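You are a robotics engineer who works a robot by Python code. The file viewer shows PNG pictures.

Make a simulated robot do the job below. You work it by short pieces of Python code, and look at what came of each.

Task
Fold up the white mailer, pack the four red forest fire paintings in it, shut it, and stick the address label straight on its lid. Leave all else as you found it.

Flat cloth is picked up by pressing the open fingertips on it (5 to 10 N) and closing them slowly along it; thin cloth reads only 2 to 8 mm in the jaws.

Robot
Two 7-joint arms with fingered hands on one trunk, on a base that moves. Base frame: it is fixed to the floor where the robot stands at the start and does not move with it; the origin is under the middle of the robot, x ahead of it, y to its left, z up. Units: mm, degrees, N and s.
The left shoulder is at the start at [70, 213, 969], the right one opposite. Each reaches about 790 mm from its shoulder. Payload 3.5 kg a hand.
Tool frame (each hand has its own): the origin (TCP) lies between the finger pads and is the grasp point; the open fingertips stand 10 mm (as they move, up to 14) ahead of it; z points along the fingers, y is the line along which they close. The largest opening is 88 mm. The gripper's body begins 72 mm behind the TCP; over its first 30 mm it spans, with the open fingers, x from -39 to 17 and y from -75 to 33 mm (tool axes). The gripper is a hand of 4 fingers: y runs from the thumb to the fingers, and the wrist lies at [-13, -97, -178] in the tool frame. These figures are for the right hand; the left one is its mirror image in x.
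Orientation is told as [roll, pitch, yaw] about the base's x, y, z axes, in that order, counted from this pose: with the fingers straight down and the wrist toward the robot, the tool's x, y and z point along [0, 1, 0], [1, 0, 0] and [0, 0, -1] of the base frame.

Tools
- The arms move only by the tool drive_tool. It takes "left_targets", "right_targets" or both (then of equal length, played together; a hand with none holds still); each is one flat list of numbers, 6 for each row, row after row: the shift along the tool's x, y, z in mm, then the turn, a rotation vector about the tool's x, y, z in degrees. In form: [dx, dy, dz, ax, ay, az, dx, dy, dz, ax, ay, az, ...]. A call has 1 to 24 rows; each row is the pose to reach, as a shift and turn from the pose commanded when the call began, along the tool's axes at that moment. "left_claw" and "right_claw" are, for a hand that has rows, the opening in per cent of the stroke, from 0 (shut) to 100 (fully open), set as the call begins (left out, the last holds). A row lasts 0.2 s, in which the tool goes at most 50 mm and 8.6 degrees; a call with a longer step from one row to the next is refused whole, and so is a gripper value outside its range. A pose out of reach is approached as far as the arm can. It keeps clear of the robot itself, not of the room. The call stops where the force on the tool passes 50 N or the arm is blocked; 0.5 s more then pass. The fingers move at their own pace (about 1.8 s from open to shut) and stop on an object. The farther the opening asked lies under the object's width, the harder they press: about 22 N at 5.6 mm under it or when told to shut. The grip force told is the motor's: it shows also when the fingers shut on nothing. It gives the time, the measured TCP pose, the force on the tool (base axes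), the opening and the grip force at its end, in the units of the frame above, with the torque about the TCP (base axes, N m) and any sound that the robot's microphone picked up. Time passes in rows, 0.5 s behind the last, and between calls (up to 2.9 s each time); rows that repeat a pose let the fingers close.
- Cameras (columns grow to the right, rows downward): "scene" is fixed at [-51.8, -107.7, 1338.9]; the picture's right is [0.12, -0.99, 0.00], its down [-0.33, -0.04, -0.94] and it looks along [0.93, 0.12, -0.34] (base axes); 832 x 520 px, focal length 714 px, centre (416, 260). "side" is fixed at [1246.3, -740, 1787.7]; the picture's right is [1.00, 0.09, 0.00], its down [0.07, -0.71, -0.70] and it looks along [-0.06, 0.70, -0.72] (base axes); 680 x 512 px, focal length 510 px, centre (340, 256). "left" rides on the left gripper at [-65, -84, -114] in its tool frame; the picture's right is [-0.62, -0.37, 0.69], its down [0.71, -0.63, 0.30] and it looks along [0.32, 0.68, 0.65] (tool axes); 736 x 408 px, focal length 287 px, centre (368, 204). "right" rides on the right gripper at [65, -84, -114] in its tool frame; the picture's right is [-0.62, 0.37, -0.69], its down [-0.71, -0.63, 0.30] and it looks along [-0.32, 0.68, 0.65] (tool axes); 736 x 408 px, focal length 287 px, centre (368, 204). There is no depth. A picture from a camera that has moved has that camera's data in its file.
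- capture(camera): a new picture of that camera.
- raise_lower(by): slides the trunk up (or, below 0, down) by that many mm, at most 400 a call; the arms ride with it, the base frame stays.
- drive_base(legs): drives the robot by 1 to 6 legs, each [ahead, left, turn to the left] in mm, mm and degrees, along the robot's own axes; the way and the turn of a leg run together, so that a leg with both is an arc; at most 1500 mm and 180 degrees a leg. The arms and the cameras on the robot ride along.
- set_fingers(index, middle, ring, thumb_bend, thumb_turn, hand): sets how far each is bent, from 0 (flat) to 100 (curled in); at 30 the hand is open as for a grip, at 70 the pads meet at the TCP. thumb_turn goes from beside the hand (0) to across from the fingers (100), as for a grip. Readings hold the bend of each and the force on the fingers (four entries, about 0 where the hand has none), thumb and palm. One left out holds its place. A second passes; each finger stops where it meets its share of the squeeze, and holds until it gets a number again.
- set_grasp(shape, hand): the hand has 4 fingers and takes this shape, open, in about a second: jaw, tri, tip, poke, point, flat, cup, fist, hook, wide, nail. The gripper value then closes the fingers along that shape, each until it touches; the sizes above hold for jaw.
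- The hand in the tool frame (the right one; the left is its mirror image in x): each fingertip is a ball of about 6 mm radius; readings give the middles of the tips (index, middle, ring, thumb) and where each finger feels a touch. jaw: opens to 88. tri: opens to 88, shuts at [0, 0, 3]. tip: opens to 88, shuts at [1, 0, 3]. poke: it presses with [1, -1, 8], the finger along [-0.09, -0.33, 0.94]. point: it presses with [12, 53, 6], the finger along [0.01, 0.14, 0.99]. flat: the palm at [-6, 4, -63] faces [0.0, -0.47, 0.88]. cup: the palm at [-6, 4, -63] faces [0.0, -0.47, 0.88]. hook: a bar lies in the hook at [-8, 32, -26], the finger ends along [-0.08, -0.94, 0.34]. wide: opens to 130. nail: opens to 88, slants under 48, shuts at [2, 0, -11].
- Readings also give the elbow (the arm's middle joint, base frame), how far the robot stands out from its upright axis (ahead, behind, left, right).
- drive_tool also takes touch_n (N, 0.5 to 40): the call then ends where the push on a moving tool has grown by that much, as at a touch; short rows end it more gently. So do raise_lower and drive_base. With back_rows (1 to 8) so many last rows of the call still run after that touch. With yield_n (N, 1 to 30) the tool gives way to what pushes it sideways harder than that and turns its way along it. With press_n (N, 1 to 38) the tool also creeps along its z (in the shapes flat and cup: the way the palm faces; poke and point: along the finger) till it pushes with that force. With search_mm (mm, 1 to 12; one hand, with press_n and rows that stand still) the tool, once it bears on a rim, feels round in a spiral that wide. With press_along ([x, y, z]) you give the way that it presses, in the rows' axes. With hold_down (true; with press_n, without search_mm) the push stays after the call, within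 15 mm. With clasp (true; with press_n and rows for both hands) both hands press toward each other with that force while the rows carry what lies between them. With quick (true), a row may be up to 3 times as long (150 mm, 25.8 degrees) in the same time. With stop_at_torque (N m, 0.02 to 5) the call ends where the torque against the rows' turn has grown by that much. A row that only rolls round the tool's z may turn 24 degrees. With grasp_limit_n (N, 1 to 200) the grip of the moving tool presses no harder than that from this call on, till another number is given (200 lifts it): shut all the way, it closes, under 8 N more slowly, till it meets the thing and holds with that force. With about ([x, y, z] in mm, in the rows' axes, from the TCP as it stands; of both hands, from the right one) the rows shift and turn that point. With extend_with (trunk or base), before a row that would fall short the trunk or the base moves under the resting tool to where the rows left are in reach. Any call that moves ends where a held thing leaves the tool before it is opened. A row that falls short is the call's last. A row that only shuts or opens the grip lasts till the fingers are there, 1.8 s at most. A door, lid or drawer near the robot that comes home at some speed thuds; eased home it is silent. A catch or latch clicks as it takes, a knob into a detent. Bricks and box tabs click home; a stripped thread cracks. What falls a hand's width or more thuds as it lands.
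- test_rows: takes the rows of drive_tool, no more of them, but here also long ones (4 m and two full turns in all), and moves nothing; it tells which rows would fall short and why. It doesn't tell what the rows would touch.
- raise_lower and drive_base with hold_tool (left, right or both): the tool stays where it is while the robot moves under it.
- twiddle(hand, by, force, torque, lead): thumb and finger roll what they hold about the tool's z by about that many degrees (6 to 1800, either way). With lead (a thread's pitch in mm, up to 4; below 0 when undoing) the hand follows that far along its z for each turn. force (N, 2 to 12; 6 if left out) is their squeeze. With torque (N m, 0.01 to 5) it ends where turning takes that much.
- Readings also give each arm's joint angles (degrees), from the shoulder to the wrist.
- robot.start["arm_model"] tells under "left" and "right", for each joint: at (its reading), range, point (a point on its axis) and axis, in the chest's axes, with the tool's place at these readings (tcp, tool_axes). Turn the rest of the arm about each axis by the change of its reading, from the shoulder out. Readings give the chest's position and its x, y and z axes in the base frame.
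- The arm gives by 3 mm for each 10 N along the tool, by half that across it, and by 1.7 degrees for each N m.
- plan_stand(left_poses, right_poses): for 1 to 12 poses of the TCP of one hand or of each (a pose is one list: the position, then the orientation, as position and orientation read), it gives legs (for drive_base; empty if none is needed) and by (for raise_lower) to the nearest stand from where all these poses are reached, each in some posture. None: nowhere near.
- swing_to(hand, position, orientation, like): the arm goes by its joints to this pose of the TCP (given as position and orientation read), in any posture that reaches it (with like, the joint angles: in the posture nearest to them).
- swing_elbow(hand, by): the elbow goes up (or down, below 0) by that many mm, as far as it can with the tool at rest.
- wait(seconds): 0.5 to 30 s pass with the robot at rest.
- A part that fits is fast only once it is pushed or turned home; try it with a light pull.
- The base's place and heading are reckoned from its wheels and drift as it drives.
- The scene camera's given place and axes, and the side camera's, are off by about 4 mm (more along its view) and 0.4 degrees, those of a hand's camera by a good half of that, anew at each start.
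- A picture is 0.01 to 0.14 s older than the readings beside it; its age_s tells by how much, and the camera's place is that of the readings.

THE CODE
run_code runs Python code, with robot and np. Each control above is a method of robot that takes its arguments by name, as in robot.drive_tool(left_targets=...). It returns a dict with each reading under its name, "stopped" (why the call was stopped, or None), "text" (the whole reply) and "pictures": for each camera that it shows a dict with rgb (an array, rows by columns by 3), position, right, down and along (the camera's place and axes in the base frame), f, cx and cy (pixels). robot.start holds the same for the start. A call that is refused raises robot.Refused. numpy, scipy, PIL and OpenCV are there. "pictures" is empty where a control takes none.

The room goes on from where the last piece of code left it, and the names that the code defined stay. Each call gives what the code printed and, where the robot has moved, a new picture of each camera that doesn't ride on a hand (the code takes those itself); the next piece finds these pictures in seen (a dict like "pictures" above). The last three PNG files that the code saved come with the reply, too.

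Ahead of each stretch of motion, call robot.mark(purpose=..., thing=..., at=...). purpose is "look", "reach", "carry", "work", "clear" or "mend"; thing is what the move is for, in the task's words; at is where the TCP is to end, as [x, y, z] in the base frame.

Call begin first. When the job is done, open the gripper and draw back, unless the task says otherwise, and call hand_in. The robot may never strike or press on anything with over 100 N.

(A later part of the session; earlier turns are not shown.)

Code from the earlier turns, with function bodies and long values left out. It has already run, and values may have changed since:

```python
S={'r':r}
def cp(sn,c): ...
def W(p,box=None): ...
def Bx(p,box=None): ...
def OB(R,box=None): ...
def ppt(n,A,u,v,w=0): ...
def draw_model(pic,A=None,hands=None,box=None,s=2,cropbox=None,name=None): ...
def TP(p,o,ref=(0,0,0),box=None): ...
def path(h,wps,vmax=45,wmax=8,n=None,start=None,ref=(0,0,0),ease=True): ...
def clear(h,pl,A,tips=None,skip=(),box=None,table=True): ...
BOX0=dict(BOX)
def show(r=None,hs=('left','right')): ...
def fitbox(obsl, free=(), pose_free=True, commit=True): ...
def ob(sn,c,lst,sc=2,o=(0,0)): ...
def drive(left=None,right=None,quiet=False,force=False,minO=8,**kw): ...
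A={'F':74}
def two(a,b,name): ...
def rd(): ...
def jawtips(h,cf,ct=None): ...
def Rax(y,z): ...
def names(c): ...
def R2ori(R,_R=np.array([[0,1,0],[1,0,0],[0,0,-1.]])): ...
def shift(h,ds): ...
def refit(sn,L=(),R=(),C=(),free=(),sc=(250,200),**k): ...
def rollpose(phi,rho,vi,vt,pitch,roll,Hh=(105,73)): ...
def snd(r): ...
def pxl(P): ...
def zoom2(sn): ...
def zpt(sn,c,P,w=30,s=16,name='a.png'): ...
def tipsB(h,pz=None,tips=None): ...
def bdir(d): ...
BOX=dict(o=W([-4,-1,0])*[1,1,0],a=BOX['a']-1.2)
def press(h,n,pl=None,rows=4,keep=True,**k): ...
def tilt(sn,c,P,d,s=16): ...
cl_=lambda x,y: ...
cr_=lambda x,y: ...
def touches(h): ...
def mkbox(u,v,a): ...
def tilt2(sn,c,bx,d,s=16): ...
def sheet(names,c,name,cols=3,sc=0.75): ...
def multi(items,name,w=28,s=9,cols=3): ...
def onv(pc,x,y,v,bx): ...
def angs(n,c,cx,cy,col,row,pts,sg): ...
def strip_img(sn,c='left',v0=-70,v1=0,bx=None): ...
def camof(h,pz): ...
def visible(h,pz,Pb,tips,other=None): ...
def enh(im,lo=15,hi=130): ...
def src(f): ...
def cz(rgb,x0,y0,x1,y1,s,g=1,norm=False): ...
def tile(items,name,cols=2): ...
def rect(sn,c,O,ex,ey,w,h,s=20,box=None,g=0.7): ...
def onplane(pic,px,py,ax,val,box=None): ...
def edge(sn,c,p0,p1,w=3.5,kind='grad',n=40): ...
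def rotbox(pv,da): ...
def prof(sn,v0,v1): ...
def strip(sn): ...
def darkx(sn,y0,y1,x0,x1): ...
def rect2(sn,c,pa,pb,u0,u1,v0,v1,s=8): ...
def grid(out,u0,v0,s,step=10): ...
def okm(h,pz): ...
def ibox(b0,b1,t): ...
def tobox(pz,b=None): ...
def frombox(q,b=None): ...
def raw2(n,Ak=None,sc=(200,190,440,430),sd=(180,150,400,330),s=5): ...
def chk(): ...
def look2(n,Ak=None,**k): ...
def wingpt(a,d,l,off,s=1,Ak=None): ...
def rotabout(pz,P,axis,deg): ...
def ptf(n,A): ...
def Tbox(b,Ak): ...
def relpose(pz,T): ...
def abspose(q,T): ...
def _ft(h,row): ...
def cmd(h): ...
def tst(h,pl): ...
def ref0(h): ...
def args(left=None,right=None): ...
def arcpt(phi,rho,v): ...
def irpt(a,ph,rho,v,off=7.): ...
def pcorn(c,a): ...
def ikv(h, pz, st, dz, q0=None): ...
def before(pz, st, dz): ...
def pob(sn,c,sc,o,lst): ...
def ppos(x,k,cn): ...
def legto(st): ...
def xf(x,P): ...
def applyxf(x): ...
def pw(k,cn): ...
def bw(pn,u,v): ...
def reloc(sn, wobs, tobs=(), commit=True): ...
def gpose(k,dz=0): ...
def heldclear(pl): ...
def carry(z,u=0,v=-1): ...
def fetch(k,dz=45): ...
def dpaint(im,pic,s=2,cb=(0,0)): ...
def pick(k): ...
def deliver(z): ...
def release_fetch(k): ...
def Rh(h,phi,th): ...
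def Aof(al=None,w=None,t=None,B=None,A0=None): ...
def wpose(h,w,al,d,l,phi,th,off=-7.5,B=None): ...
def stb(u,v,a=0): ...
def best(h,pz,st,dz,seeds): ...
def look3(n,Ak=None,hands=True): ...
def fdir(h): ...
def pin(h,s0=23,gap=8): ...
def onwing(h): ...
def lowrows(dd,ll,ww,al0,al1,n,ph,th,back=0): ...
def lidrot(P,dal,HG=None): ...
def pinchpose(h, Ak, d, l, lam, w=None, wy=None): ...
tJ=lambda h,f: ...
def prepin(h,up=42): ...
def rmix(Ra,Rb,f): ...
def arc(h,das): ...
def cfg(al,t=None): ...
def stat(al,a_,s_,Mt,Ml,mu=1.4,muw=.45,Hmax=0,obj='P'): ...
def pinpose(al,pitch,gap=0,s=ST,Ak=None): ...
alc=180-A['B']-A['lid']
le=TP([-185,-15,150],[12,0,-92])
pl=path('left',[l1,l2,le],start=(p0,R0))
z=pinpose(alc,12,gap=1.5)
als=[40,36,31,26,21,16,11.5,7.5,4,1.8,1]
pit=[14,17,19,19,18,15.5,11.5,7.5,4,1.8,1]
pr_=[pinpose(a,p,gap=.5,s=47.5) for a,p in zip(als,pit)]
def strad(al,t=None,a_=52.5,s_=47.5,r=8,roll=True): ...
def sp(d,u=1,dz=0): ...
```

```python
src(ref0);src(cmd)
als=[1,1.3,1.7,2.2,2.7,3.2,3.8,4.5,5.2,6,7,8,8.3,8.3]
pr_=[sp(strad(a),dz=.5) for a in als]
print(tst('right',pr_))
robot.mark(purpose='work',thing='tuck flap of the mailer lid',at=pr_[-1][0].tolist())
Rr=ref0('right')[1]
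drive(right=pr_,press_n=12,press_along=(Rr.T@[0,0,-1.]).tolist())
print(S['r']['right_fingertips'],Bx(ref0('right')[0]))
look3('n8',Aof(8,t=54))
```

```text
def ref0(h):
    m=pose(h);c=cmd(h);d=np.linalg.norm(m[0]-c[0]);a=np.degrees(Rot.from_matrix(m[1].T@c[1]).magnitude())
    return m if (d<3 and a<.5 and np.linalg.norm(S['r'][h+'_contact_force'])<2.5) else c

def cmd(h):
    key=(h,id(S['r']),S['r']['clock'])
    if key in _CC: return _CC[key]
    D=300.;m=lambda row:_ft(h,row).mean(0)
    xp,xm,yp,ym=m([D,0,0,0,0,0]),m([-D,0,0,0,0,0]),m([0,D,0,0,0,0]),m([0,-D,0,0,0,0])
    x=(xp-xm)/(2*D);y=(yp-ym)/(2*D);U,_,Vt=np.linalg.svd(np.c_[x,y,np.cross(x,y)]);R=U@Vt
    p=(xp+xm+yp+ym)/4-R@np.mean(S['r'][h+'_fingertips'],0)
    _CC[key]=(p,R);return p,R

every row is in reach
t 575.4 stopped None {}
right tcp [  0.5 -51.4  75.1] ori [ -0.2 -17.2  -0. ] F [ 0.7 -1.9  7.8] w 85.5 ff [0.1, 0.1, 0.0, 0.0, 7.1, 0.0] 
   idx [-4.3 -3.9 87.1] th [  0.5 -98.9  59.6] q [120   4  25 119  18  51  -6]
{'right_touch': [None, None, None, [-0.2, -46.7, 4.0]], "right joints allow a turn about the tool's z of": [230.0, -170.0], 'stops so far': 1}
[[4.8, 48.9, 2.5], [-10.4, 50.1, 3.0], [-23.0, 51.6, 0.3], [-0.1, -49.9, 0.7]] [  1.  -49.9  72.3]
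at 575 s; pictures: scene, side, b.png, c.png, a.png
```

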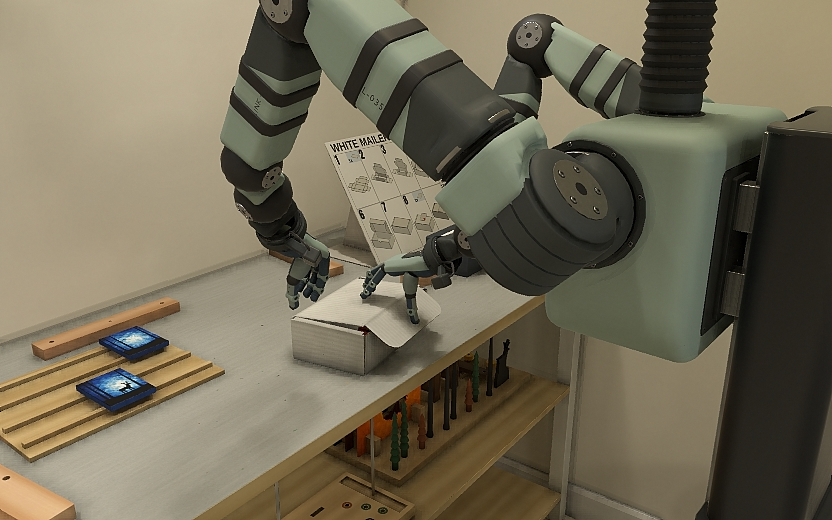

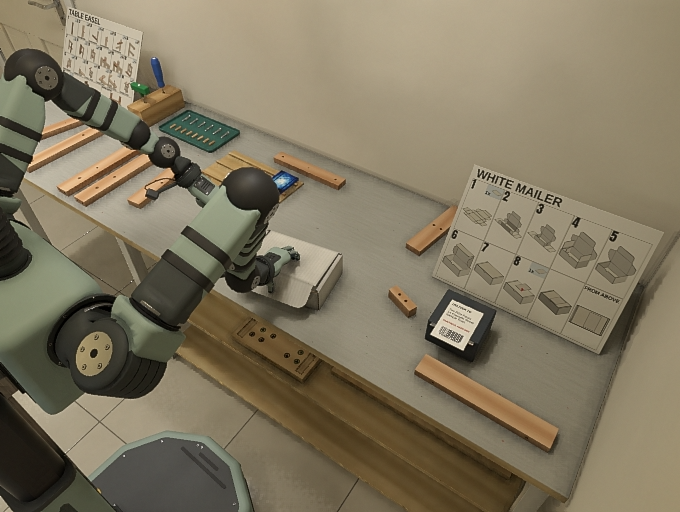

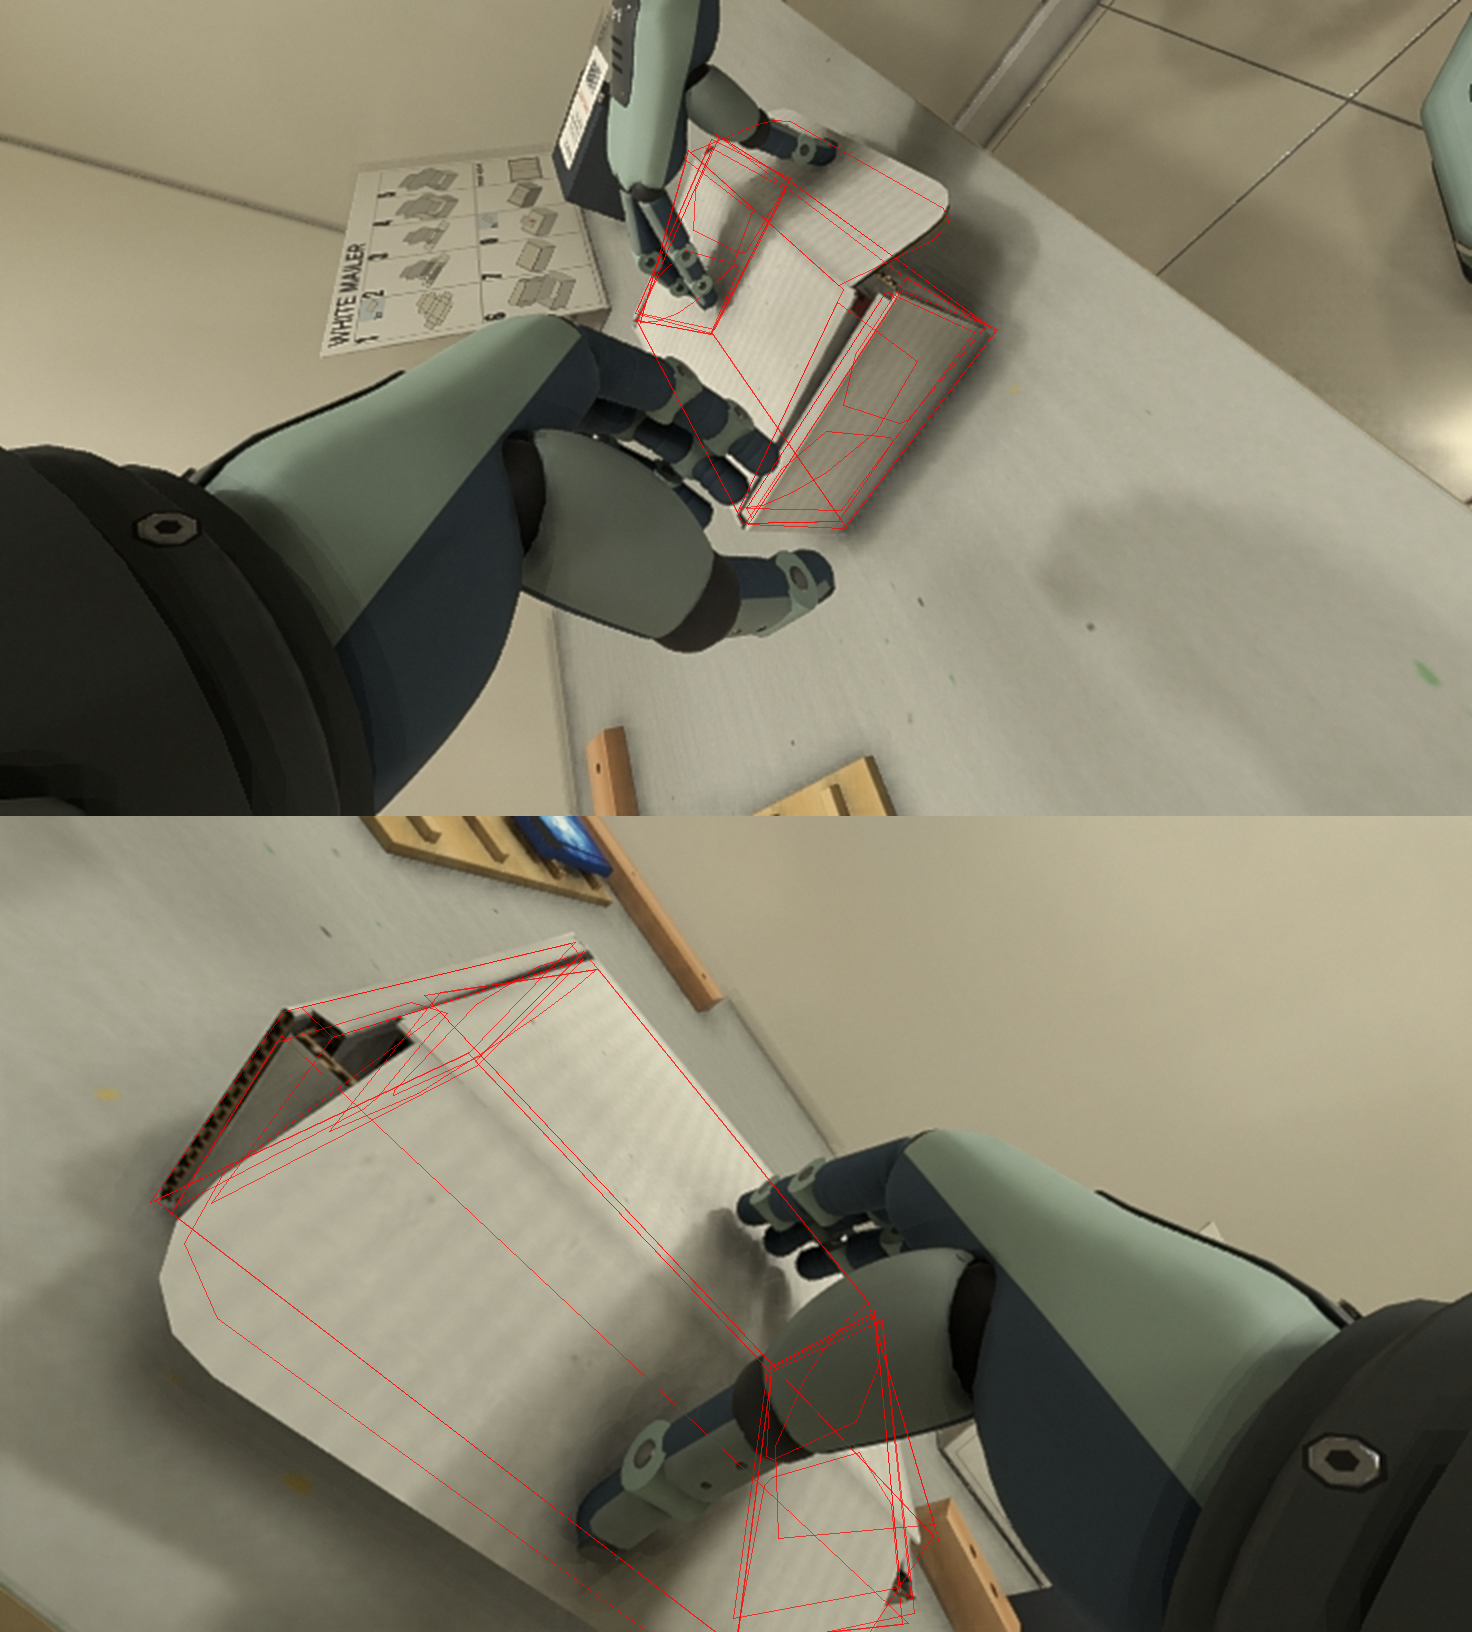

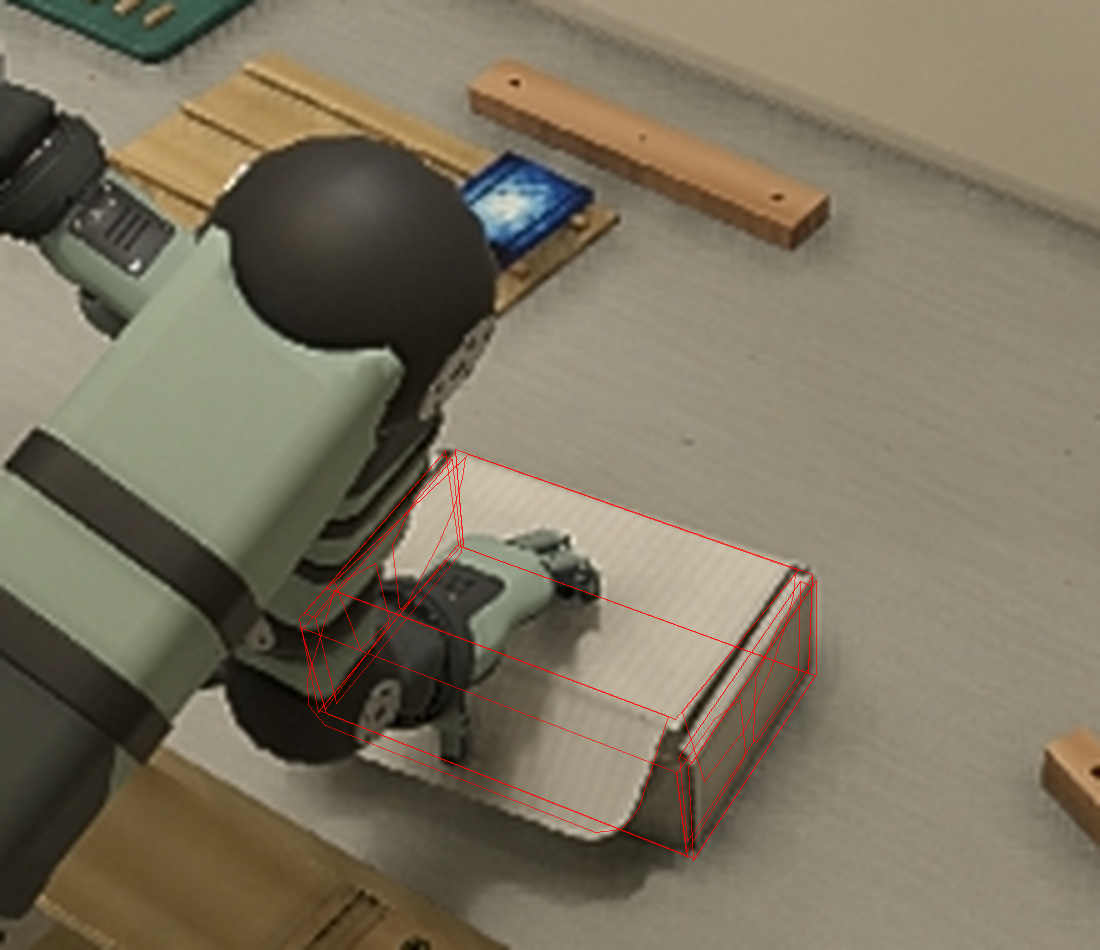

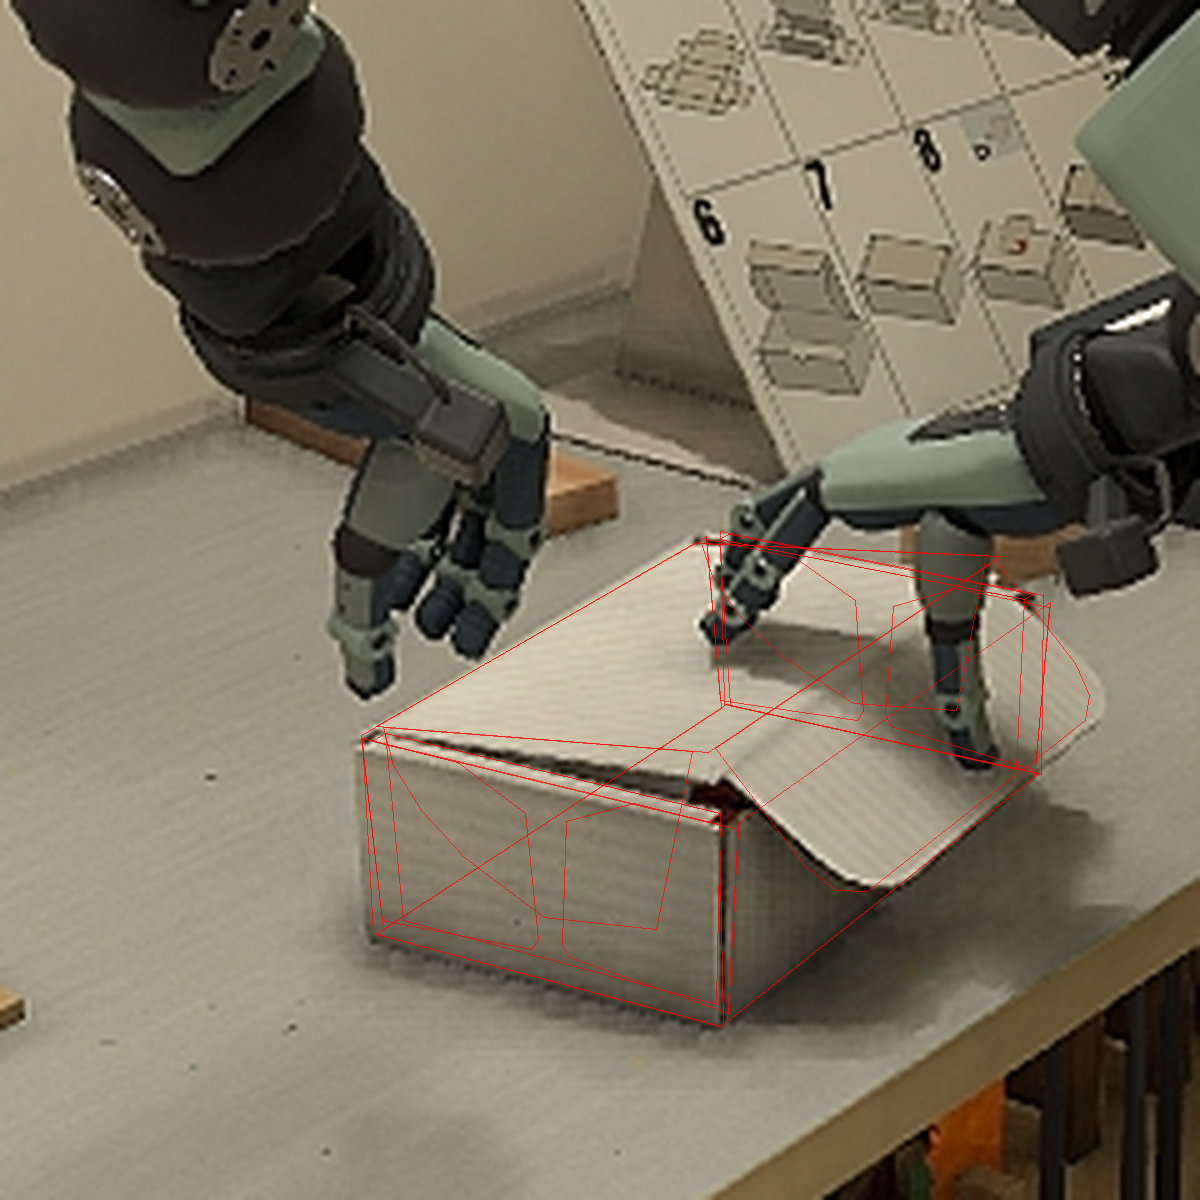

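```python
A.update(Aof(5,t=42));A['F']=86
o_=ob('n8','scene',[('base',-109,-67,720,1027),('base',-109,67,370,940),('lid',-97,266,722,778),('lid',-97,136,378,732),('F',-105,-137,738,823),('tuck',-76,330,893,886)],5,(220,170))
o_+=ob('n8','side',[('base',109,-67,692,855),('base',109,67,813,672),('lid',97,266,680,728),('lid',97,136,797,570)],5,(180,140))
o_+=ob('n8','left',[('base',-109,-67,991,331),('base',-109,67,845,529),('lid',-97,266,857,289)])
o_+=ob('n8','right',[('lid',-97,266,399,1020-816),('lid',-97,136,592,960-816),('lid',97,266,922,1542-816),('F',-105,-137,301,1036-816),('tuck',-76,330,213,1377-816)])
fitbox(o_,free=('B','lid','tuck','F'))
print(180-A['B']-A['lid'],ppt('lid',A,0,136),ppt('lid',A,0,266),ppt('F',A,0,-137),ppt('tuck',A,0,330));show(hs=('right',))
```

```text
box in BOX0 [-42.8  32.6   0. ] 5.86 {'B': np.float64(88.5), 'lid': np.float64(85.9), 'tuck': np.float64(44.5), 'F': np.float64(86.4)} res [  0.4  -1.    0.2  -1.2  -0.7  -1.2  -0.1   0.3  -1.   -0.8  -0.4   1.5   2.1  -1.1   0.7  -1.4   0.1  -0.5  -0.1  -0.8   0.6  -0.4   0.7   0.7
  -0.3  -1.4   1.3   2.   -0.9   3.2  -0.2  -0.1  -0.    0.6 -11.1 -10.1]
5.5691312806046085 [ 0.  68.8 70. ] [  0.  -60.6  82.6] [  0.  -71.3  70.9] [   0.  -110.4   42.4]
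t 575.4 stopped None {}
right tcp [ -0.4 -54.7  75.1] ori [ -0.2 -17.2  -1.6] F [ 0.7 -1.9  7.8] w 85.5 ff [0.1, 0.1, 0.0, 0.0, 7.1, 0.0] 
   idx [-3.9 -7.2 87.1] th [  -1.6 -102.2   59.6] q [120   4  25 119  18  51  -6]
{'right_touch': [None, None, None, [-0.2, -46.7, 4.0]], "right joints allow a turn about the tool's z of": [230.0, -170.0], 'stops so far': 1}
at 575 s; pictures: none, as the robot has not moved
```

```python
Hh=np.array([69.5,70.]);Wt=np.array([-71.3,70.3])
for al in (5.6,7,8,10,13,16,20,24,27):
    d=strad(al,a_=52.5,s_=49);print(al,round(d['t']),d['mid'].round(1),round(d['c'],1),round(d['pit'],1),d['tip'].round(),d['T'].round())
def sp2(al,t=None,dz=0,dv=0,yaw=0,dp=0):
    d=strad(al,t,a_=52.5,s_=49);return TP([0,d['mid'][0]+dv,d['mid'][1]+dz],[0,d['pit']+dp,yaw],ref=(0,0,1.8))
print(Bx(ref0('right')[0]),OB(ref0('right')[1]),[ (Bx(z[0]),OB(z[1])) for z in (sp2(7,dz=-2.5),sp2(10,dz=-2))])
```

```text
5.6 51 [-54.1  70.6] 93.8 -18.8 [-105.   37.] [-98.  55.]
7 58 [-52.2  71.4] 91.2 -21.1 [-100.   36.] [-95.  55.]
8 62 [-51.1  72.3] 89.6 -22.1 [-97.  36.] [-93.  55.]
10 69 [-49.1  74.8] 86.8 -23.4 [-91.  38.] [-89.  58.]
13 76 [-46.6  79.3] 83.5 -23.8 [-86.  42.] [-85.  62.]
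16 81 [-44.3  84.3] 81.0 -23.3 [-82.  48.] [-82.  68.]
20 87 [-41.4  91.1] 78.2 -21.9 [-78.  56.] [-78.  77.]
24 91 [-38.4  98. ] 76.0 -19.9 [-74.  64.] [-74.  85.]
27 94 [-35.9 103.1] 74.5 -18.2 [-72.  70.] [-71.  91.]
[  0.2 -53.3  72.3] [ -0.  -18.   -1.5] [(array([  0. , -52.9,  70.6]), array([  0. , -21.1,  -0. ])), (array([ -0. , -49.8,  74.4]), array([  0. , -23.4,  -0. ]))]
at 575 s; pictures: none, as the robot has not moved
```

```python
Wt=np.array([-72.5,72.0])
for al in (5.6,7,8,10,13,16,20,24,27):
    d=strad(al,a_=52.5,s_=49);print(al,round(d['t']),d['mid'].round(1),round(d['c'],1),round(d['pit'],1),d['tip'].round(),d['T'].round())
pr_=[sp2(a,dz=dz,yaw=y) for a,dz,y in ((6.3,-3.5,-1.2),(7.5,-3.2,-.8),(9,-2.8,-.4),(10,-2.5,0),(10,-2.5,0))]
print([(Bx(z[0]),OB(z[1])) for z in pr_])
drive(right=pr_,right_claw=83)
print(S['r']['right_fingertips'])
look3('n9',Aof(10,t=63))
```

```text
5.6 43 [-55.6  73.1] 96.1 -15.3 [-111.   44.] [-102.   60.]
7 52 [-53.7  73.3] 93.5 -18.0 [-105.   41.] [-98.  59.]
8 57 [-52.5  73.9] 91.7 -19.4 [-101.   40.] [-96.  59.]
10 64 [-50.3  75.9] 88.7 -21.2 [-96.  40.] [-92.  60.]
13 73 [-47.6  80.1] 85.1 -22.2 [-89.  44.] [-87.  64.]
16 79 [-45.2  84.8] 82.3 -22.0 [-85.  49.] [-83.  69.]
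20 84 [-42.1  91.5] 79.4 -20.8 [-80.  57.] [-79.  77.]
24 89 [-39.   98.3] 77.0 -19.0 [-76.  65.] [-75.  86.]
27 92 [-36.5 103.4] 75.4 -17.4 [-73.  71.] [-72.  92.]
[(array([ -0. , -55.2,  71.3]), array([ -0. , -16.8,  -1.2])), (array([ -0. , -53.7,  72.1]), array([  0. , -18.8,  -0.8])), (array([ -0. , -52. ,  73.7]), array([ -0. , -20.5,  -0.4])), (array([  0. , -51. ,  75.1]), array([  0. , -21.2,  -0. ])), (array([  0. , -51. ,  75.1]), array([  0. , -21.2,  -0. ]))]
t 576.9 stopped None {}
right tcp [  1.4 -51.9  76.3] ori [  0.  -21.2  -0.3] F [0.9 0.  2.2] w 72.0 ff [0.0, 0.1, 0.1, 0.0, 3.0, 0.0] 
   idx [ -3.5 -11.4  88. ] th [  2.3 -90.   59.7] q [119   3  22 120  11  56 -11]
{'right_touch': [None, None, None, [0.9, -43.5, 8.3]], "right joints allow a turn about the tool's z of": [0.0, 0.0], 'stops so far': 1}
[[5.1, 42.0, 3.7], [-10.3, 42.7, 2.8], [-21.9, 42.8, -0.6], [-1.1, -41.5, 1.7]]
at 577 s; pictures: scene, side, b.png, c.png, a.png
```

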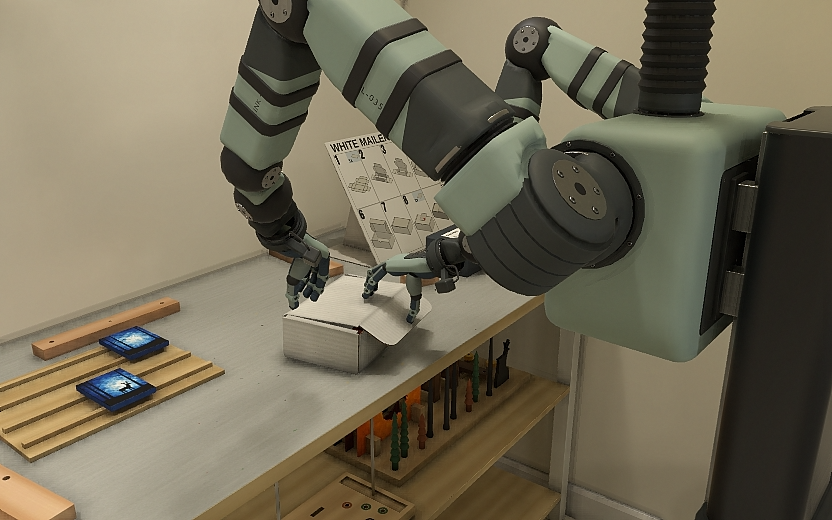

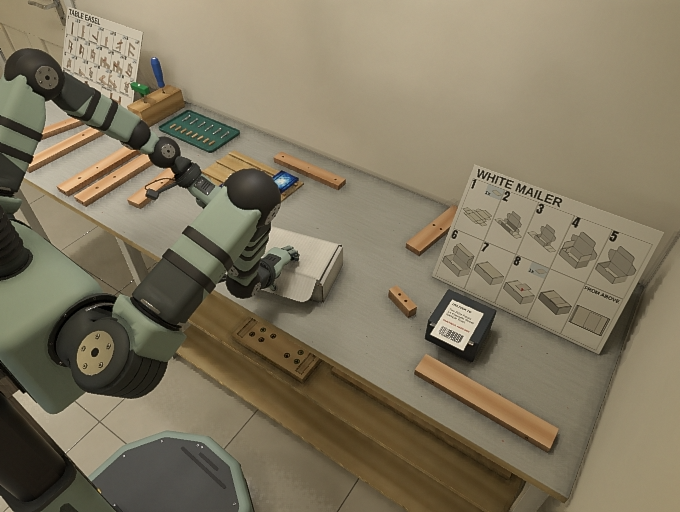

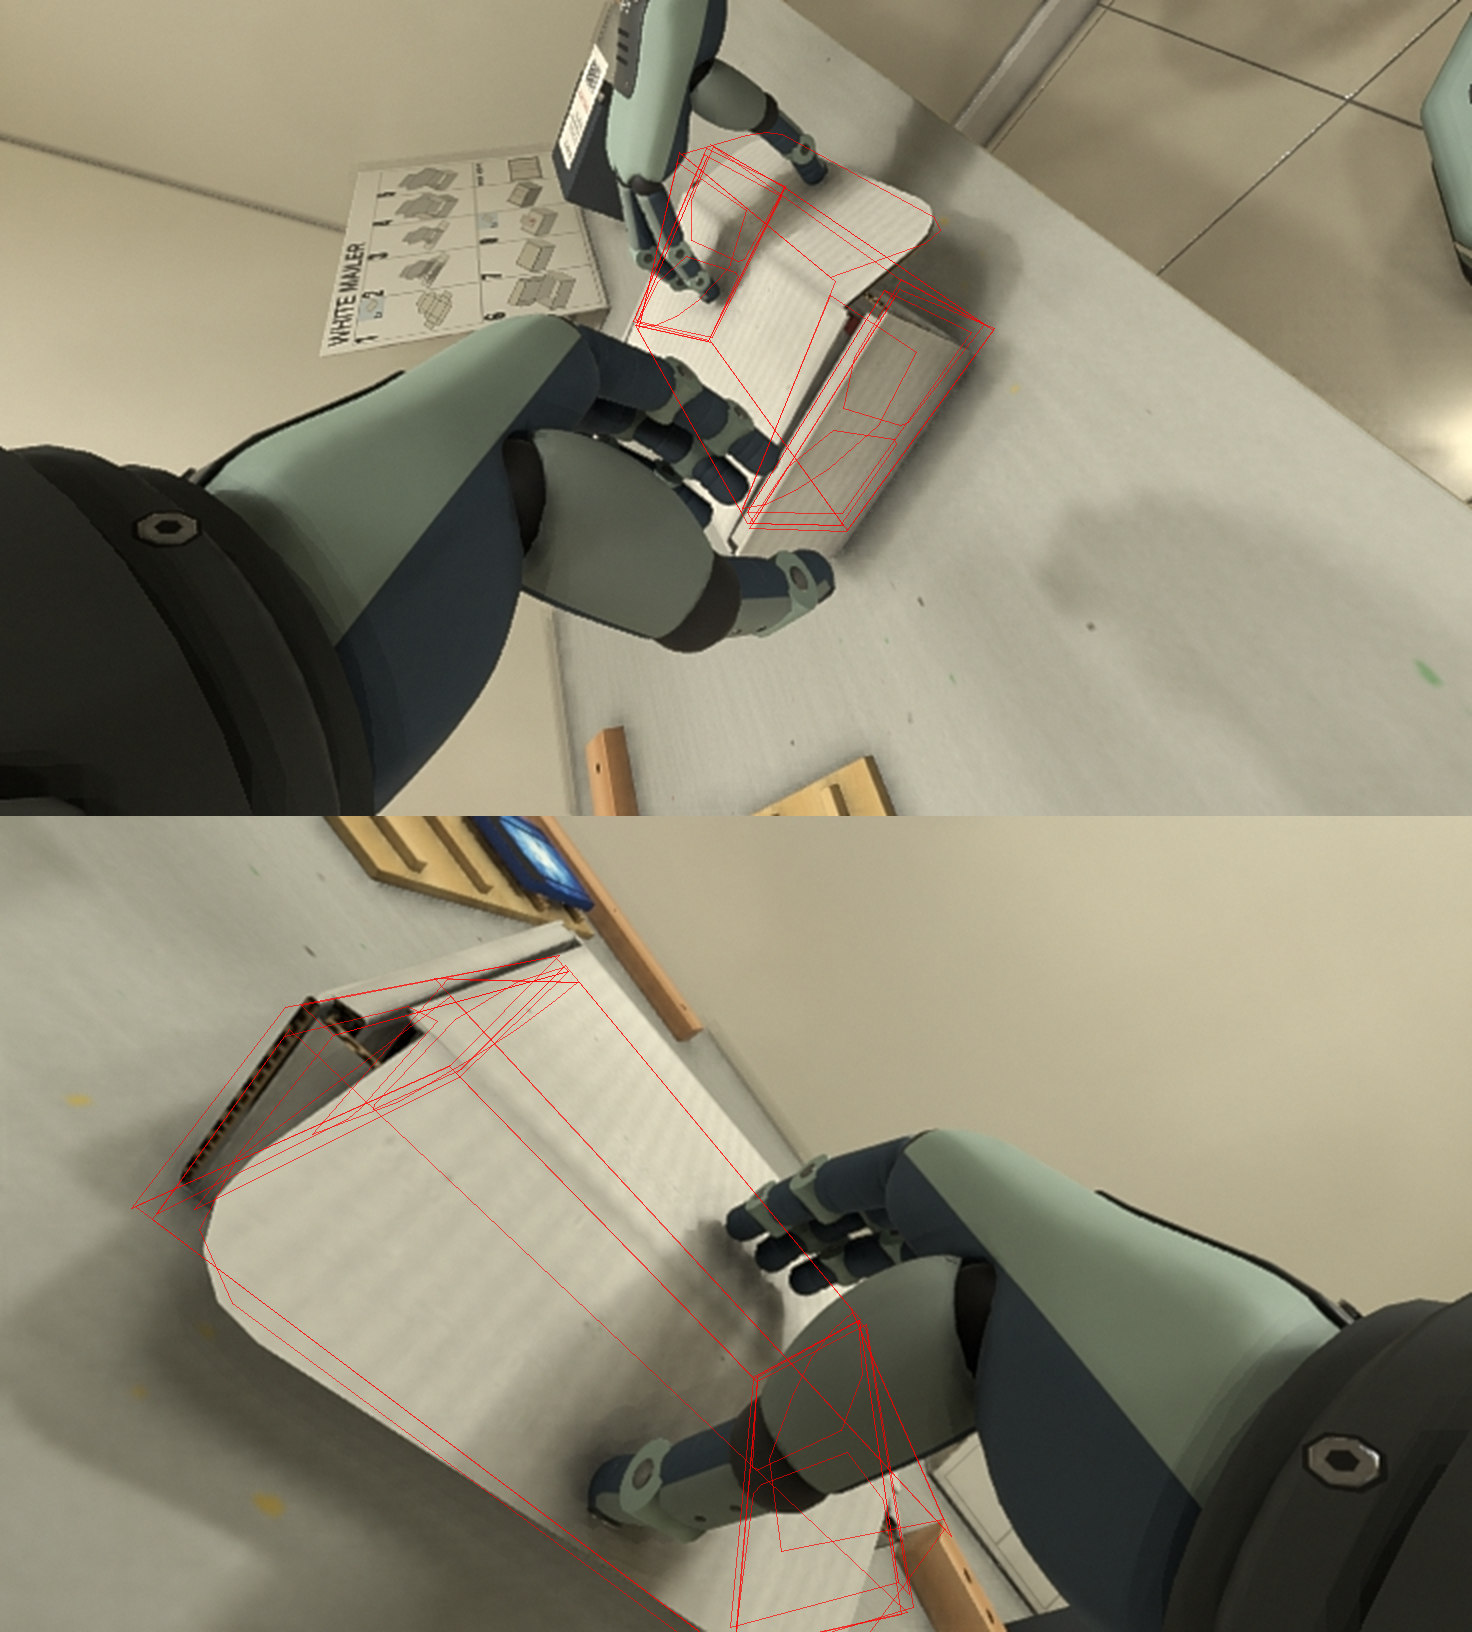

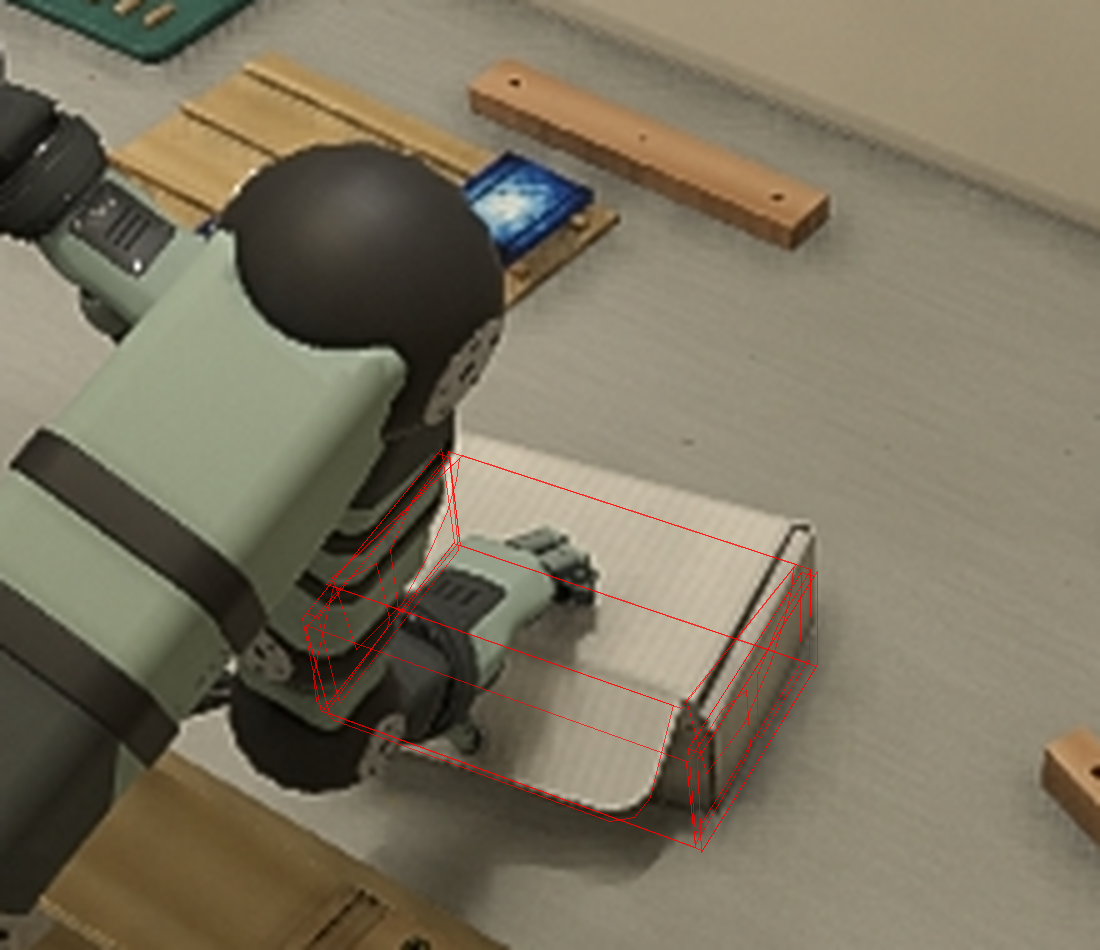

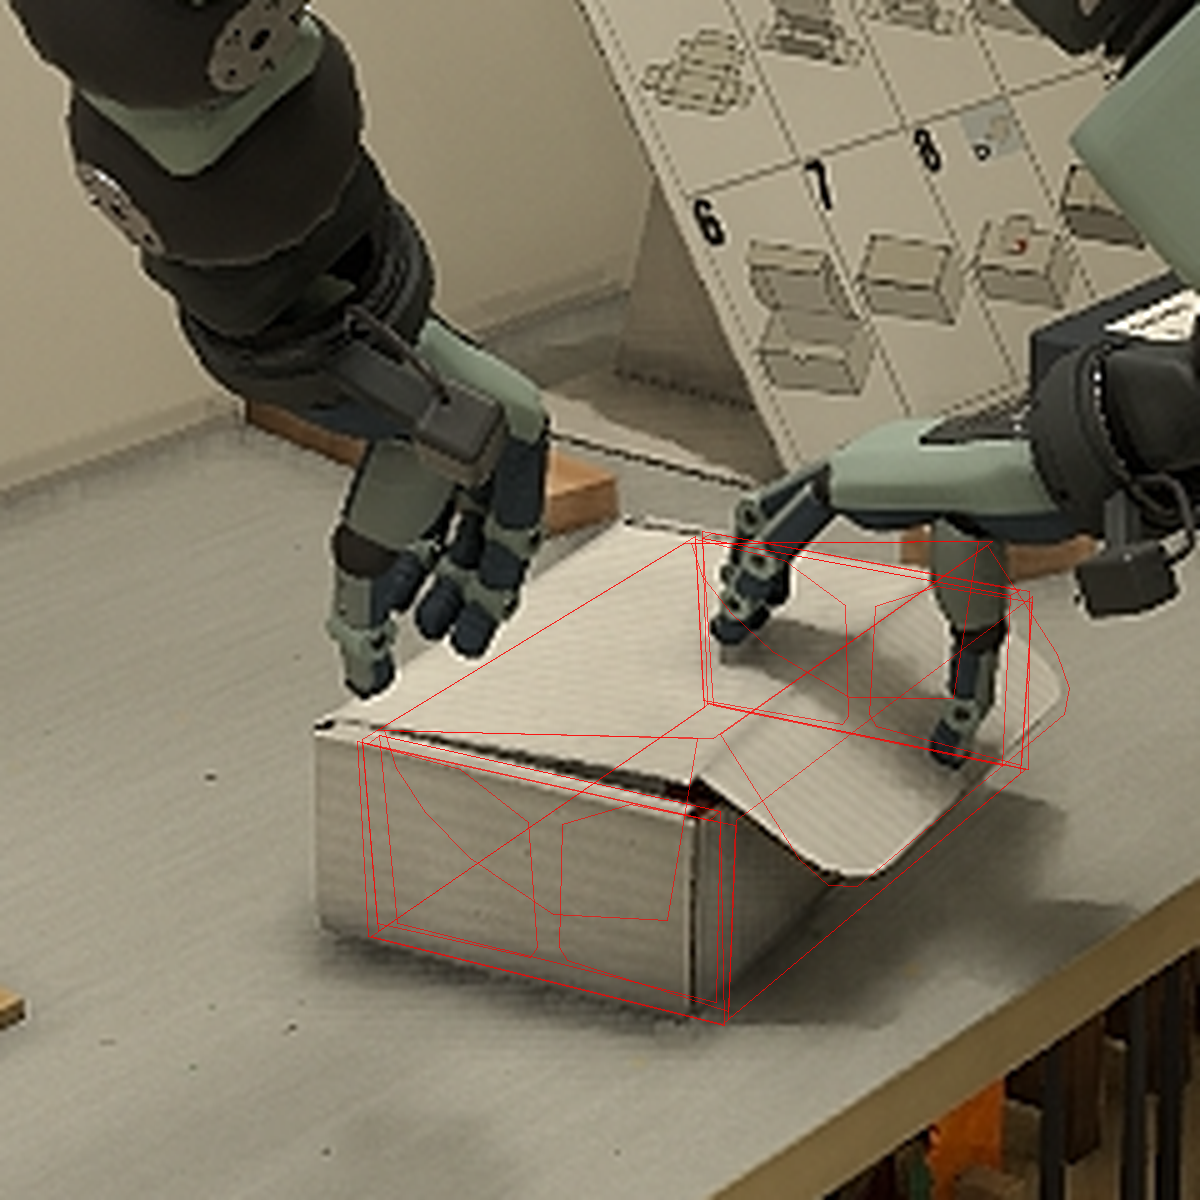

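```python
A.update(Aof(4.5,t=38))
o_=ob('n9','scene',[('base',-109,-67,692,1013),('base',-109,67,320,927),('lid',-97,266,695,780),('lid',-97,136,333,722),('lid',97,136,620,524),('F',-105,-137,712,817)],5,(220,170))
o_+=ob('n9','side',[('base',109,-67,715,815),('base',109,67,812,635),('lid',97,266,692,708),('lid',97,136,793,524)],5,(180,140))
o_+=ob('n9','left',[('base',-109,-67,966,347),('lid',-97,266,848,308)])
o_+=ob('n9','right',[('lid',-97,266,409,1011-816),('lid',-97,136,580,947-816),('F',-105,-137,330,1018-816),('base',-109,-67,180,1182-816)])
fitbox(o_,free=('B','lid','roll','z'),commit=False)
fitbox(o_,free=('B','lid'))
print(180-A['B']-A['lid'],ppt('lid',A,0,136),ppt('lid',A,0,266),ppt('F',A,0,-137));show(hs=('right',))
two(draw_model(cp('n9','left'),A,s=2),draw_model(cp('n9','right'),A,s=2),'b.png')
```

```text
box in BOX0 [-50.1  49.5   0. ] 9.7 {'B': np.float64(87.7), 'lid': np.float64(88.4), 'roll': np.float64(2.4), 'z': np.float64(3.8)} res [ 0.  -0.   1.4 -1.1 -0.5 -1.   0.5 -0.4 -0.1  0.9 -0.3 -1.   1.6 -0.8  1.2 -3.2  1.3 -2.3  0.7 -0.2  6.3  0.8  1.3 -0.6  1.5  1.6 -0.3  1.7 -1.9
 -0.9  0.  -0.7]
box in BOX0 [-49.9  48.7   0. ] 9.36 {'B': np.float64(89.6), 'lid': np.float64(86.0)} res [ 0.   0.7  1.9  2.4 -0.9 -0.8  0.7  3.2  0.5  4.2 -1.9 -0.7  1.2 -0.2  1.2 -1.1  1.1 -2.1  0.7  1.9  7.3  1.   1.3  0.3  1.4  1.  -5.3  7.7  0.6
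 -1.7 -1.9  0.2]
4.392934191091598 [ 0.  67.5 70. ] [  0.  -62.1  80. ] [  0.  -71.3  70.9]
t 576.9 stopped None {}
right tcp [  2.5 -68.9  76.3] ori [  0.  -21.2  -3.8] F [ 0.9 -0.   2.2] w 72.0 ff [0.0, 0.1, 0.1, 0.0, 3.0, 0.0] 
   idx [  0.1 -28.2  88. ] th [   1.1 -107.    59.7] q [119   3  22 120  11  56 -11]
{'right_touch': [None, None, None, [0.9, -43.5, 8.3]], "right joints allow a turn about the tool's z of": [0.0, 0.0], 'stops so far': 1}
at 577 s; pictures: b.png
```

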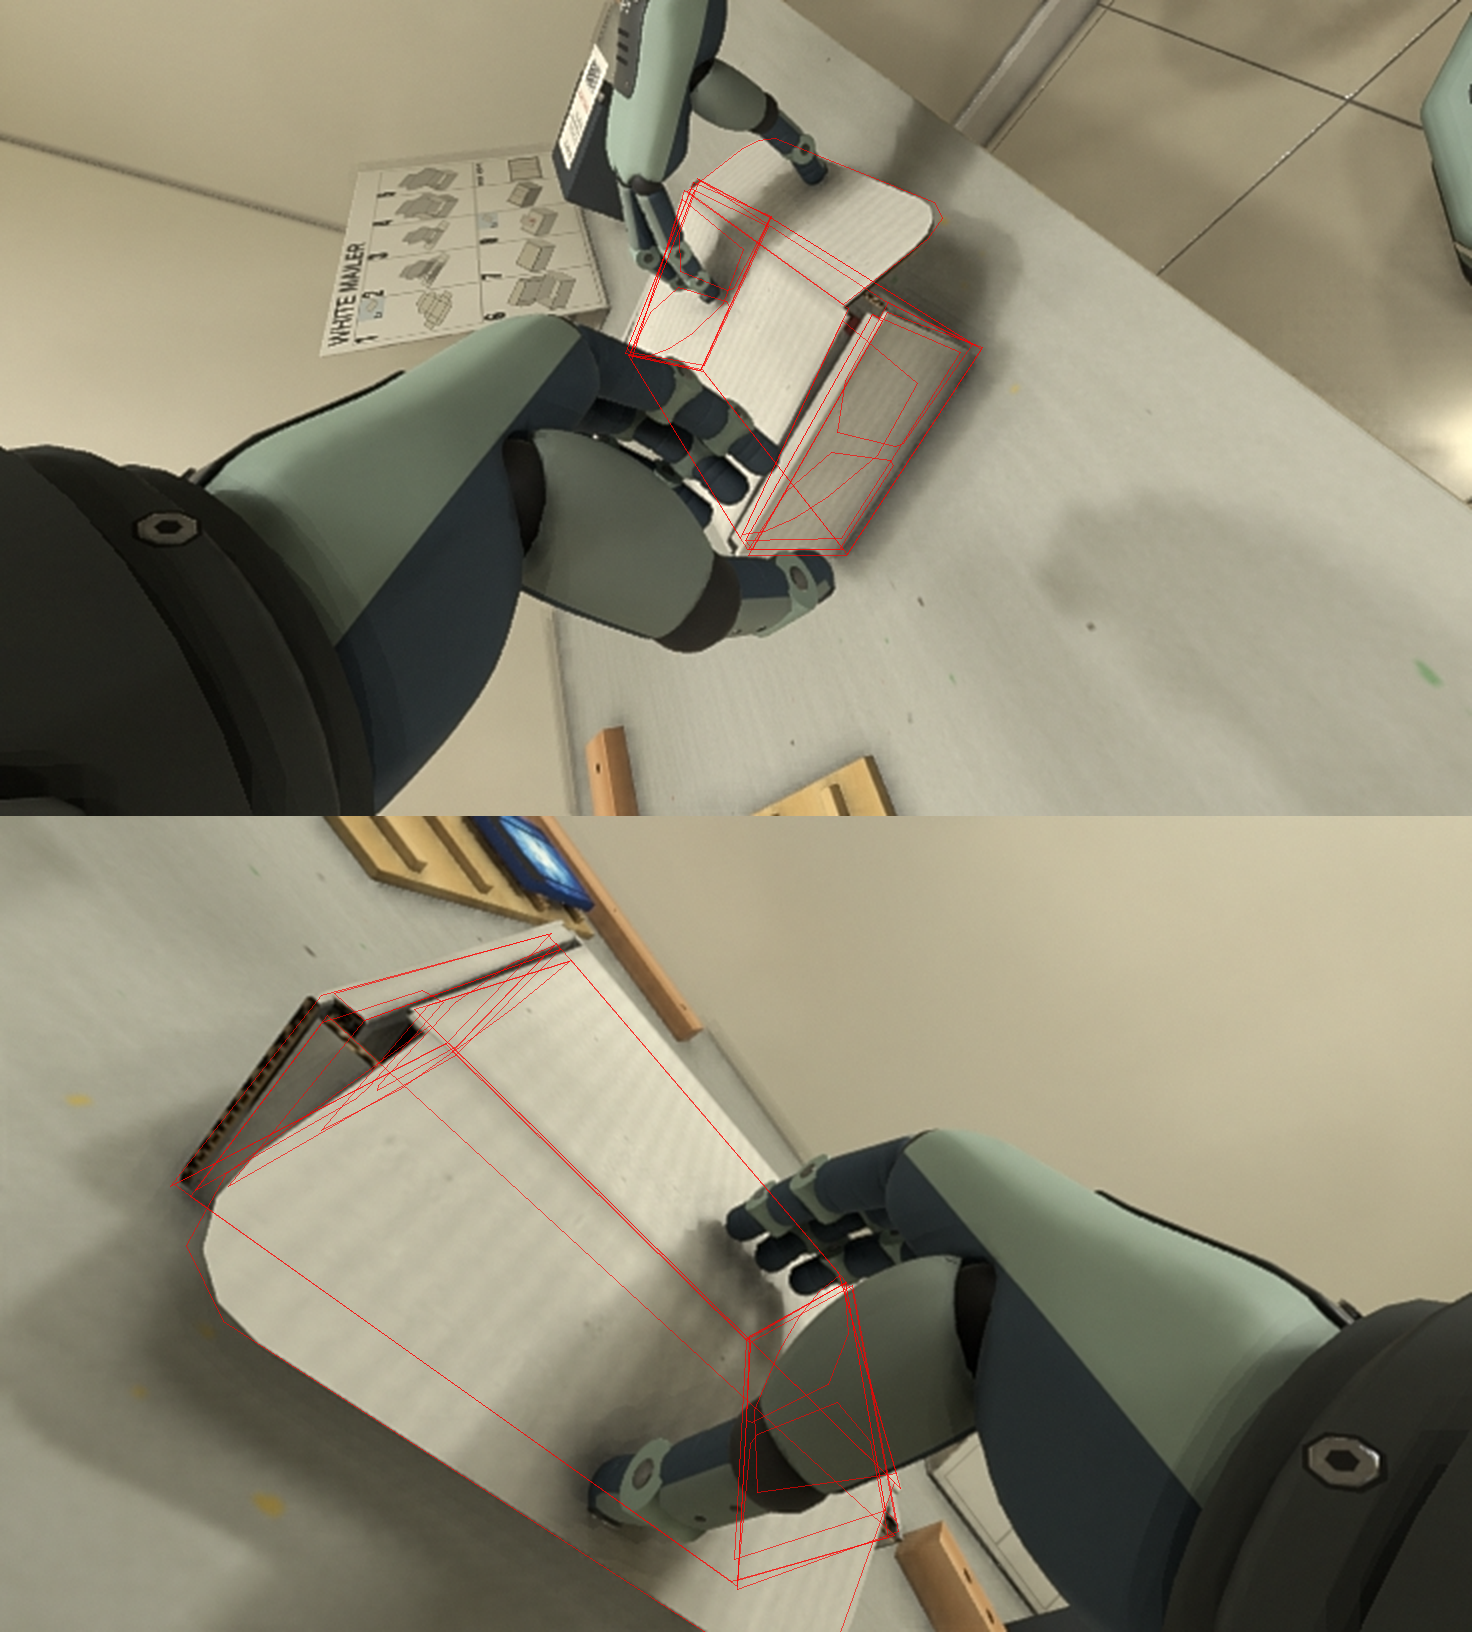

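```python
BOX.update(mkbox(-50.1,49.5,9.7));print(Bx(W([0,0,0]),BOX0),BOX['a']-BOX0['a'])
c0=ref0('right');tg=sp2(5,dz=-2,dp=2.0);print(Bx(c0[0]),OB(c0[1]),Bx(tg[0]),OB(tg[1]))
pr_=path('right',[tg],n=3,start=c0)+[tg]*4
robot.mark(purpose='mend',thing='tuck flap of the mailer lid',at=tg[0].tolist())
drive(right=pr_,right_claw=100,press_n=11,press_along=(c0[1].T@[0,0,-1.]).tolist())
print(S['r']['right_fingertips'],Bx(ref0('right')[0]))
A.update(Aof(5,t=40,B=88.5));look3('n10')
```

```text
[-50.1  49.5   0. ] 9.7
[  2.2 -69.8  76.3] [  0.  -21.2  -4.1] [ -0.  -56.8  73.1] [ -0.  -11.7   0. ]
t 579.1 stopped None {}
right tcp [ -0.7 -56.5  72.4] ori [  0.1 -12.3   0.2] F [ 1.4 -5.3 12.9] w 80.0 ff [0.5, 8.3, 0.1, 0.1, 5.6, 0.1] 
   idx [-5.7 -8.1 80.9] th [  -1.6 -104.9   60.9] q [121   3  20 113   7  39 -16]
{'left_mean force': [0.03, 0.0, -0.05], 'right_mean force': [-0.38, -5.53, 12.68], 'right_touch': [[4.8, 47.7, 7.3], [-8.4, 55.0, 8.9], None, [0.4, -49.2, 6.6]], "right joints allow a turn about the tool's z of": [130.0, -210.0], 'stops so far': 1}
[[4.8, 49.1, 2.0], [-10.0, 53.2, 2.4], [-23.6, 49.8, -0.1], [1.0, -49.7, 0.9]] [ -1.3 -56.5  66.6]
at 579 s; pictures: scene, side, b.png, c.png, a.png
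```

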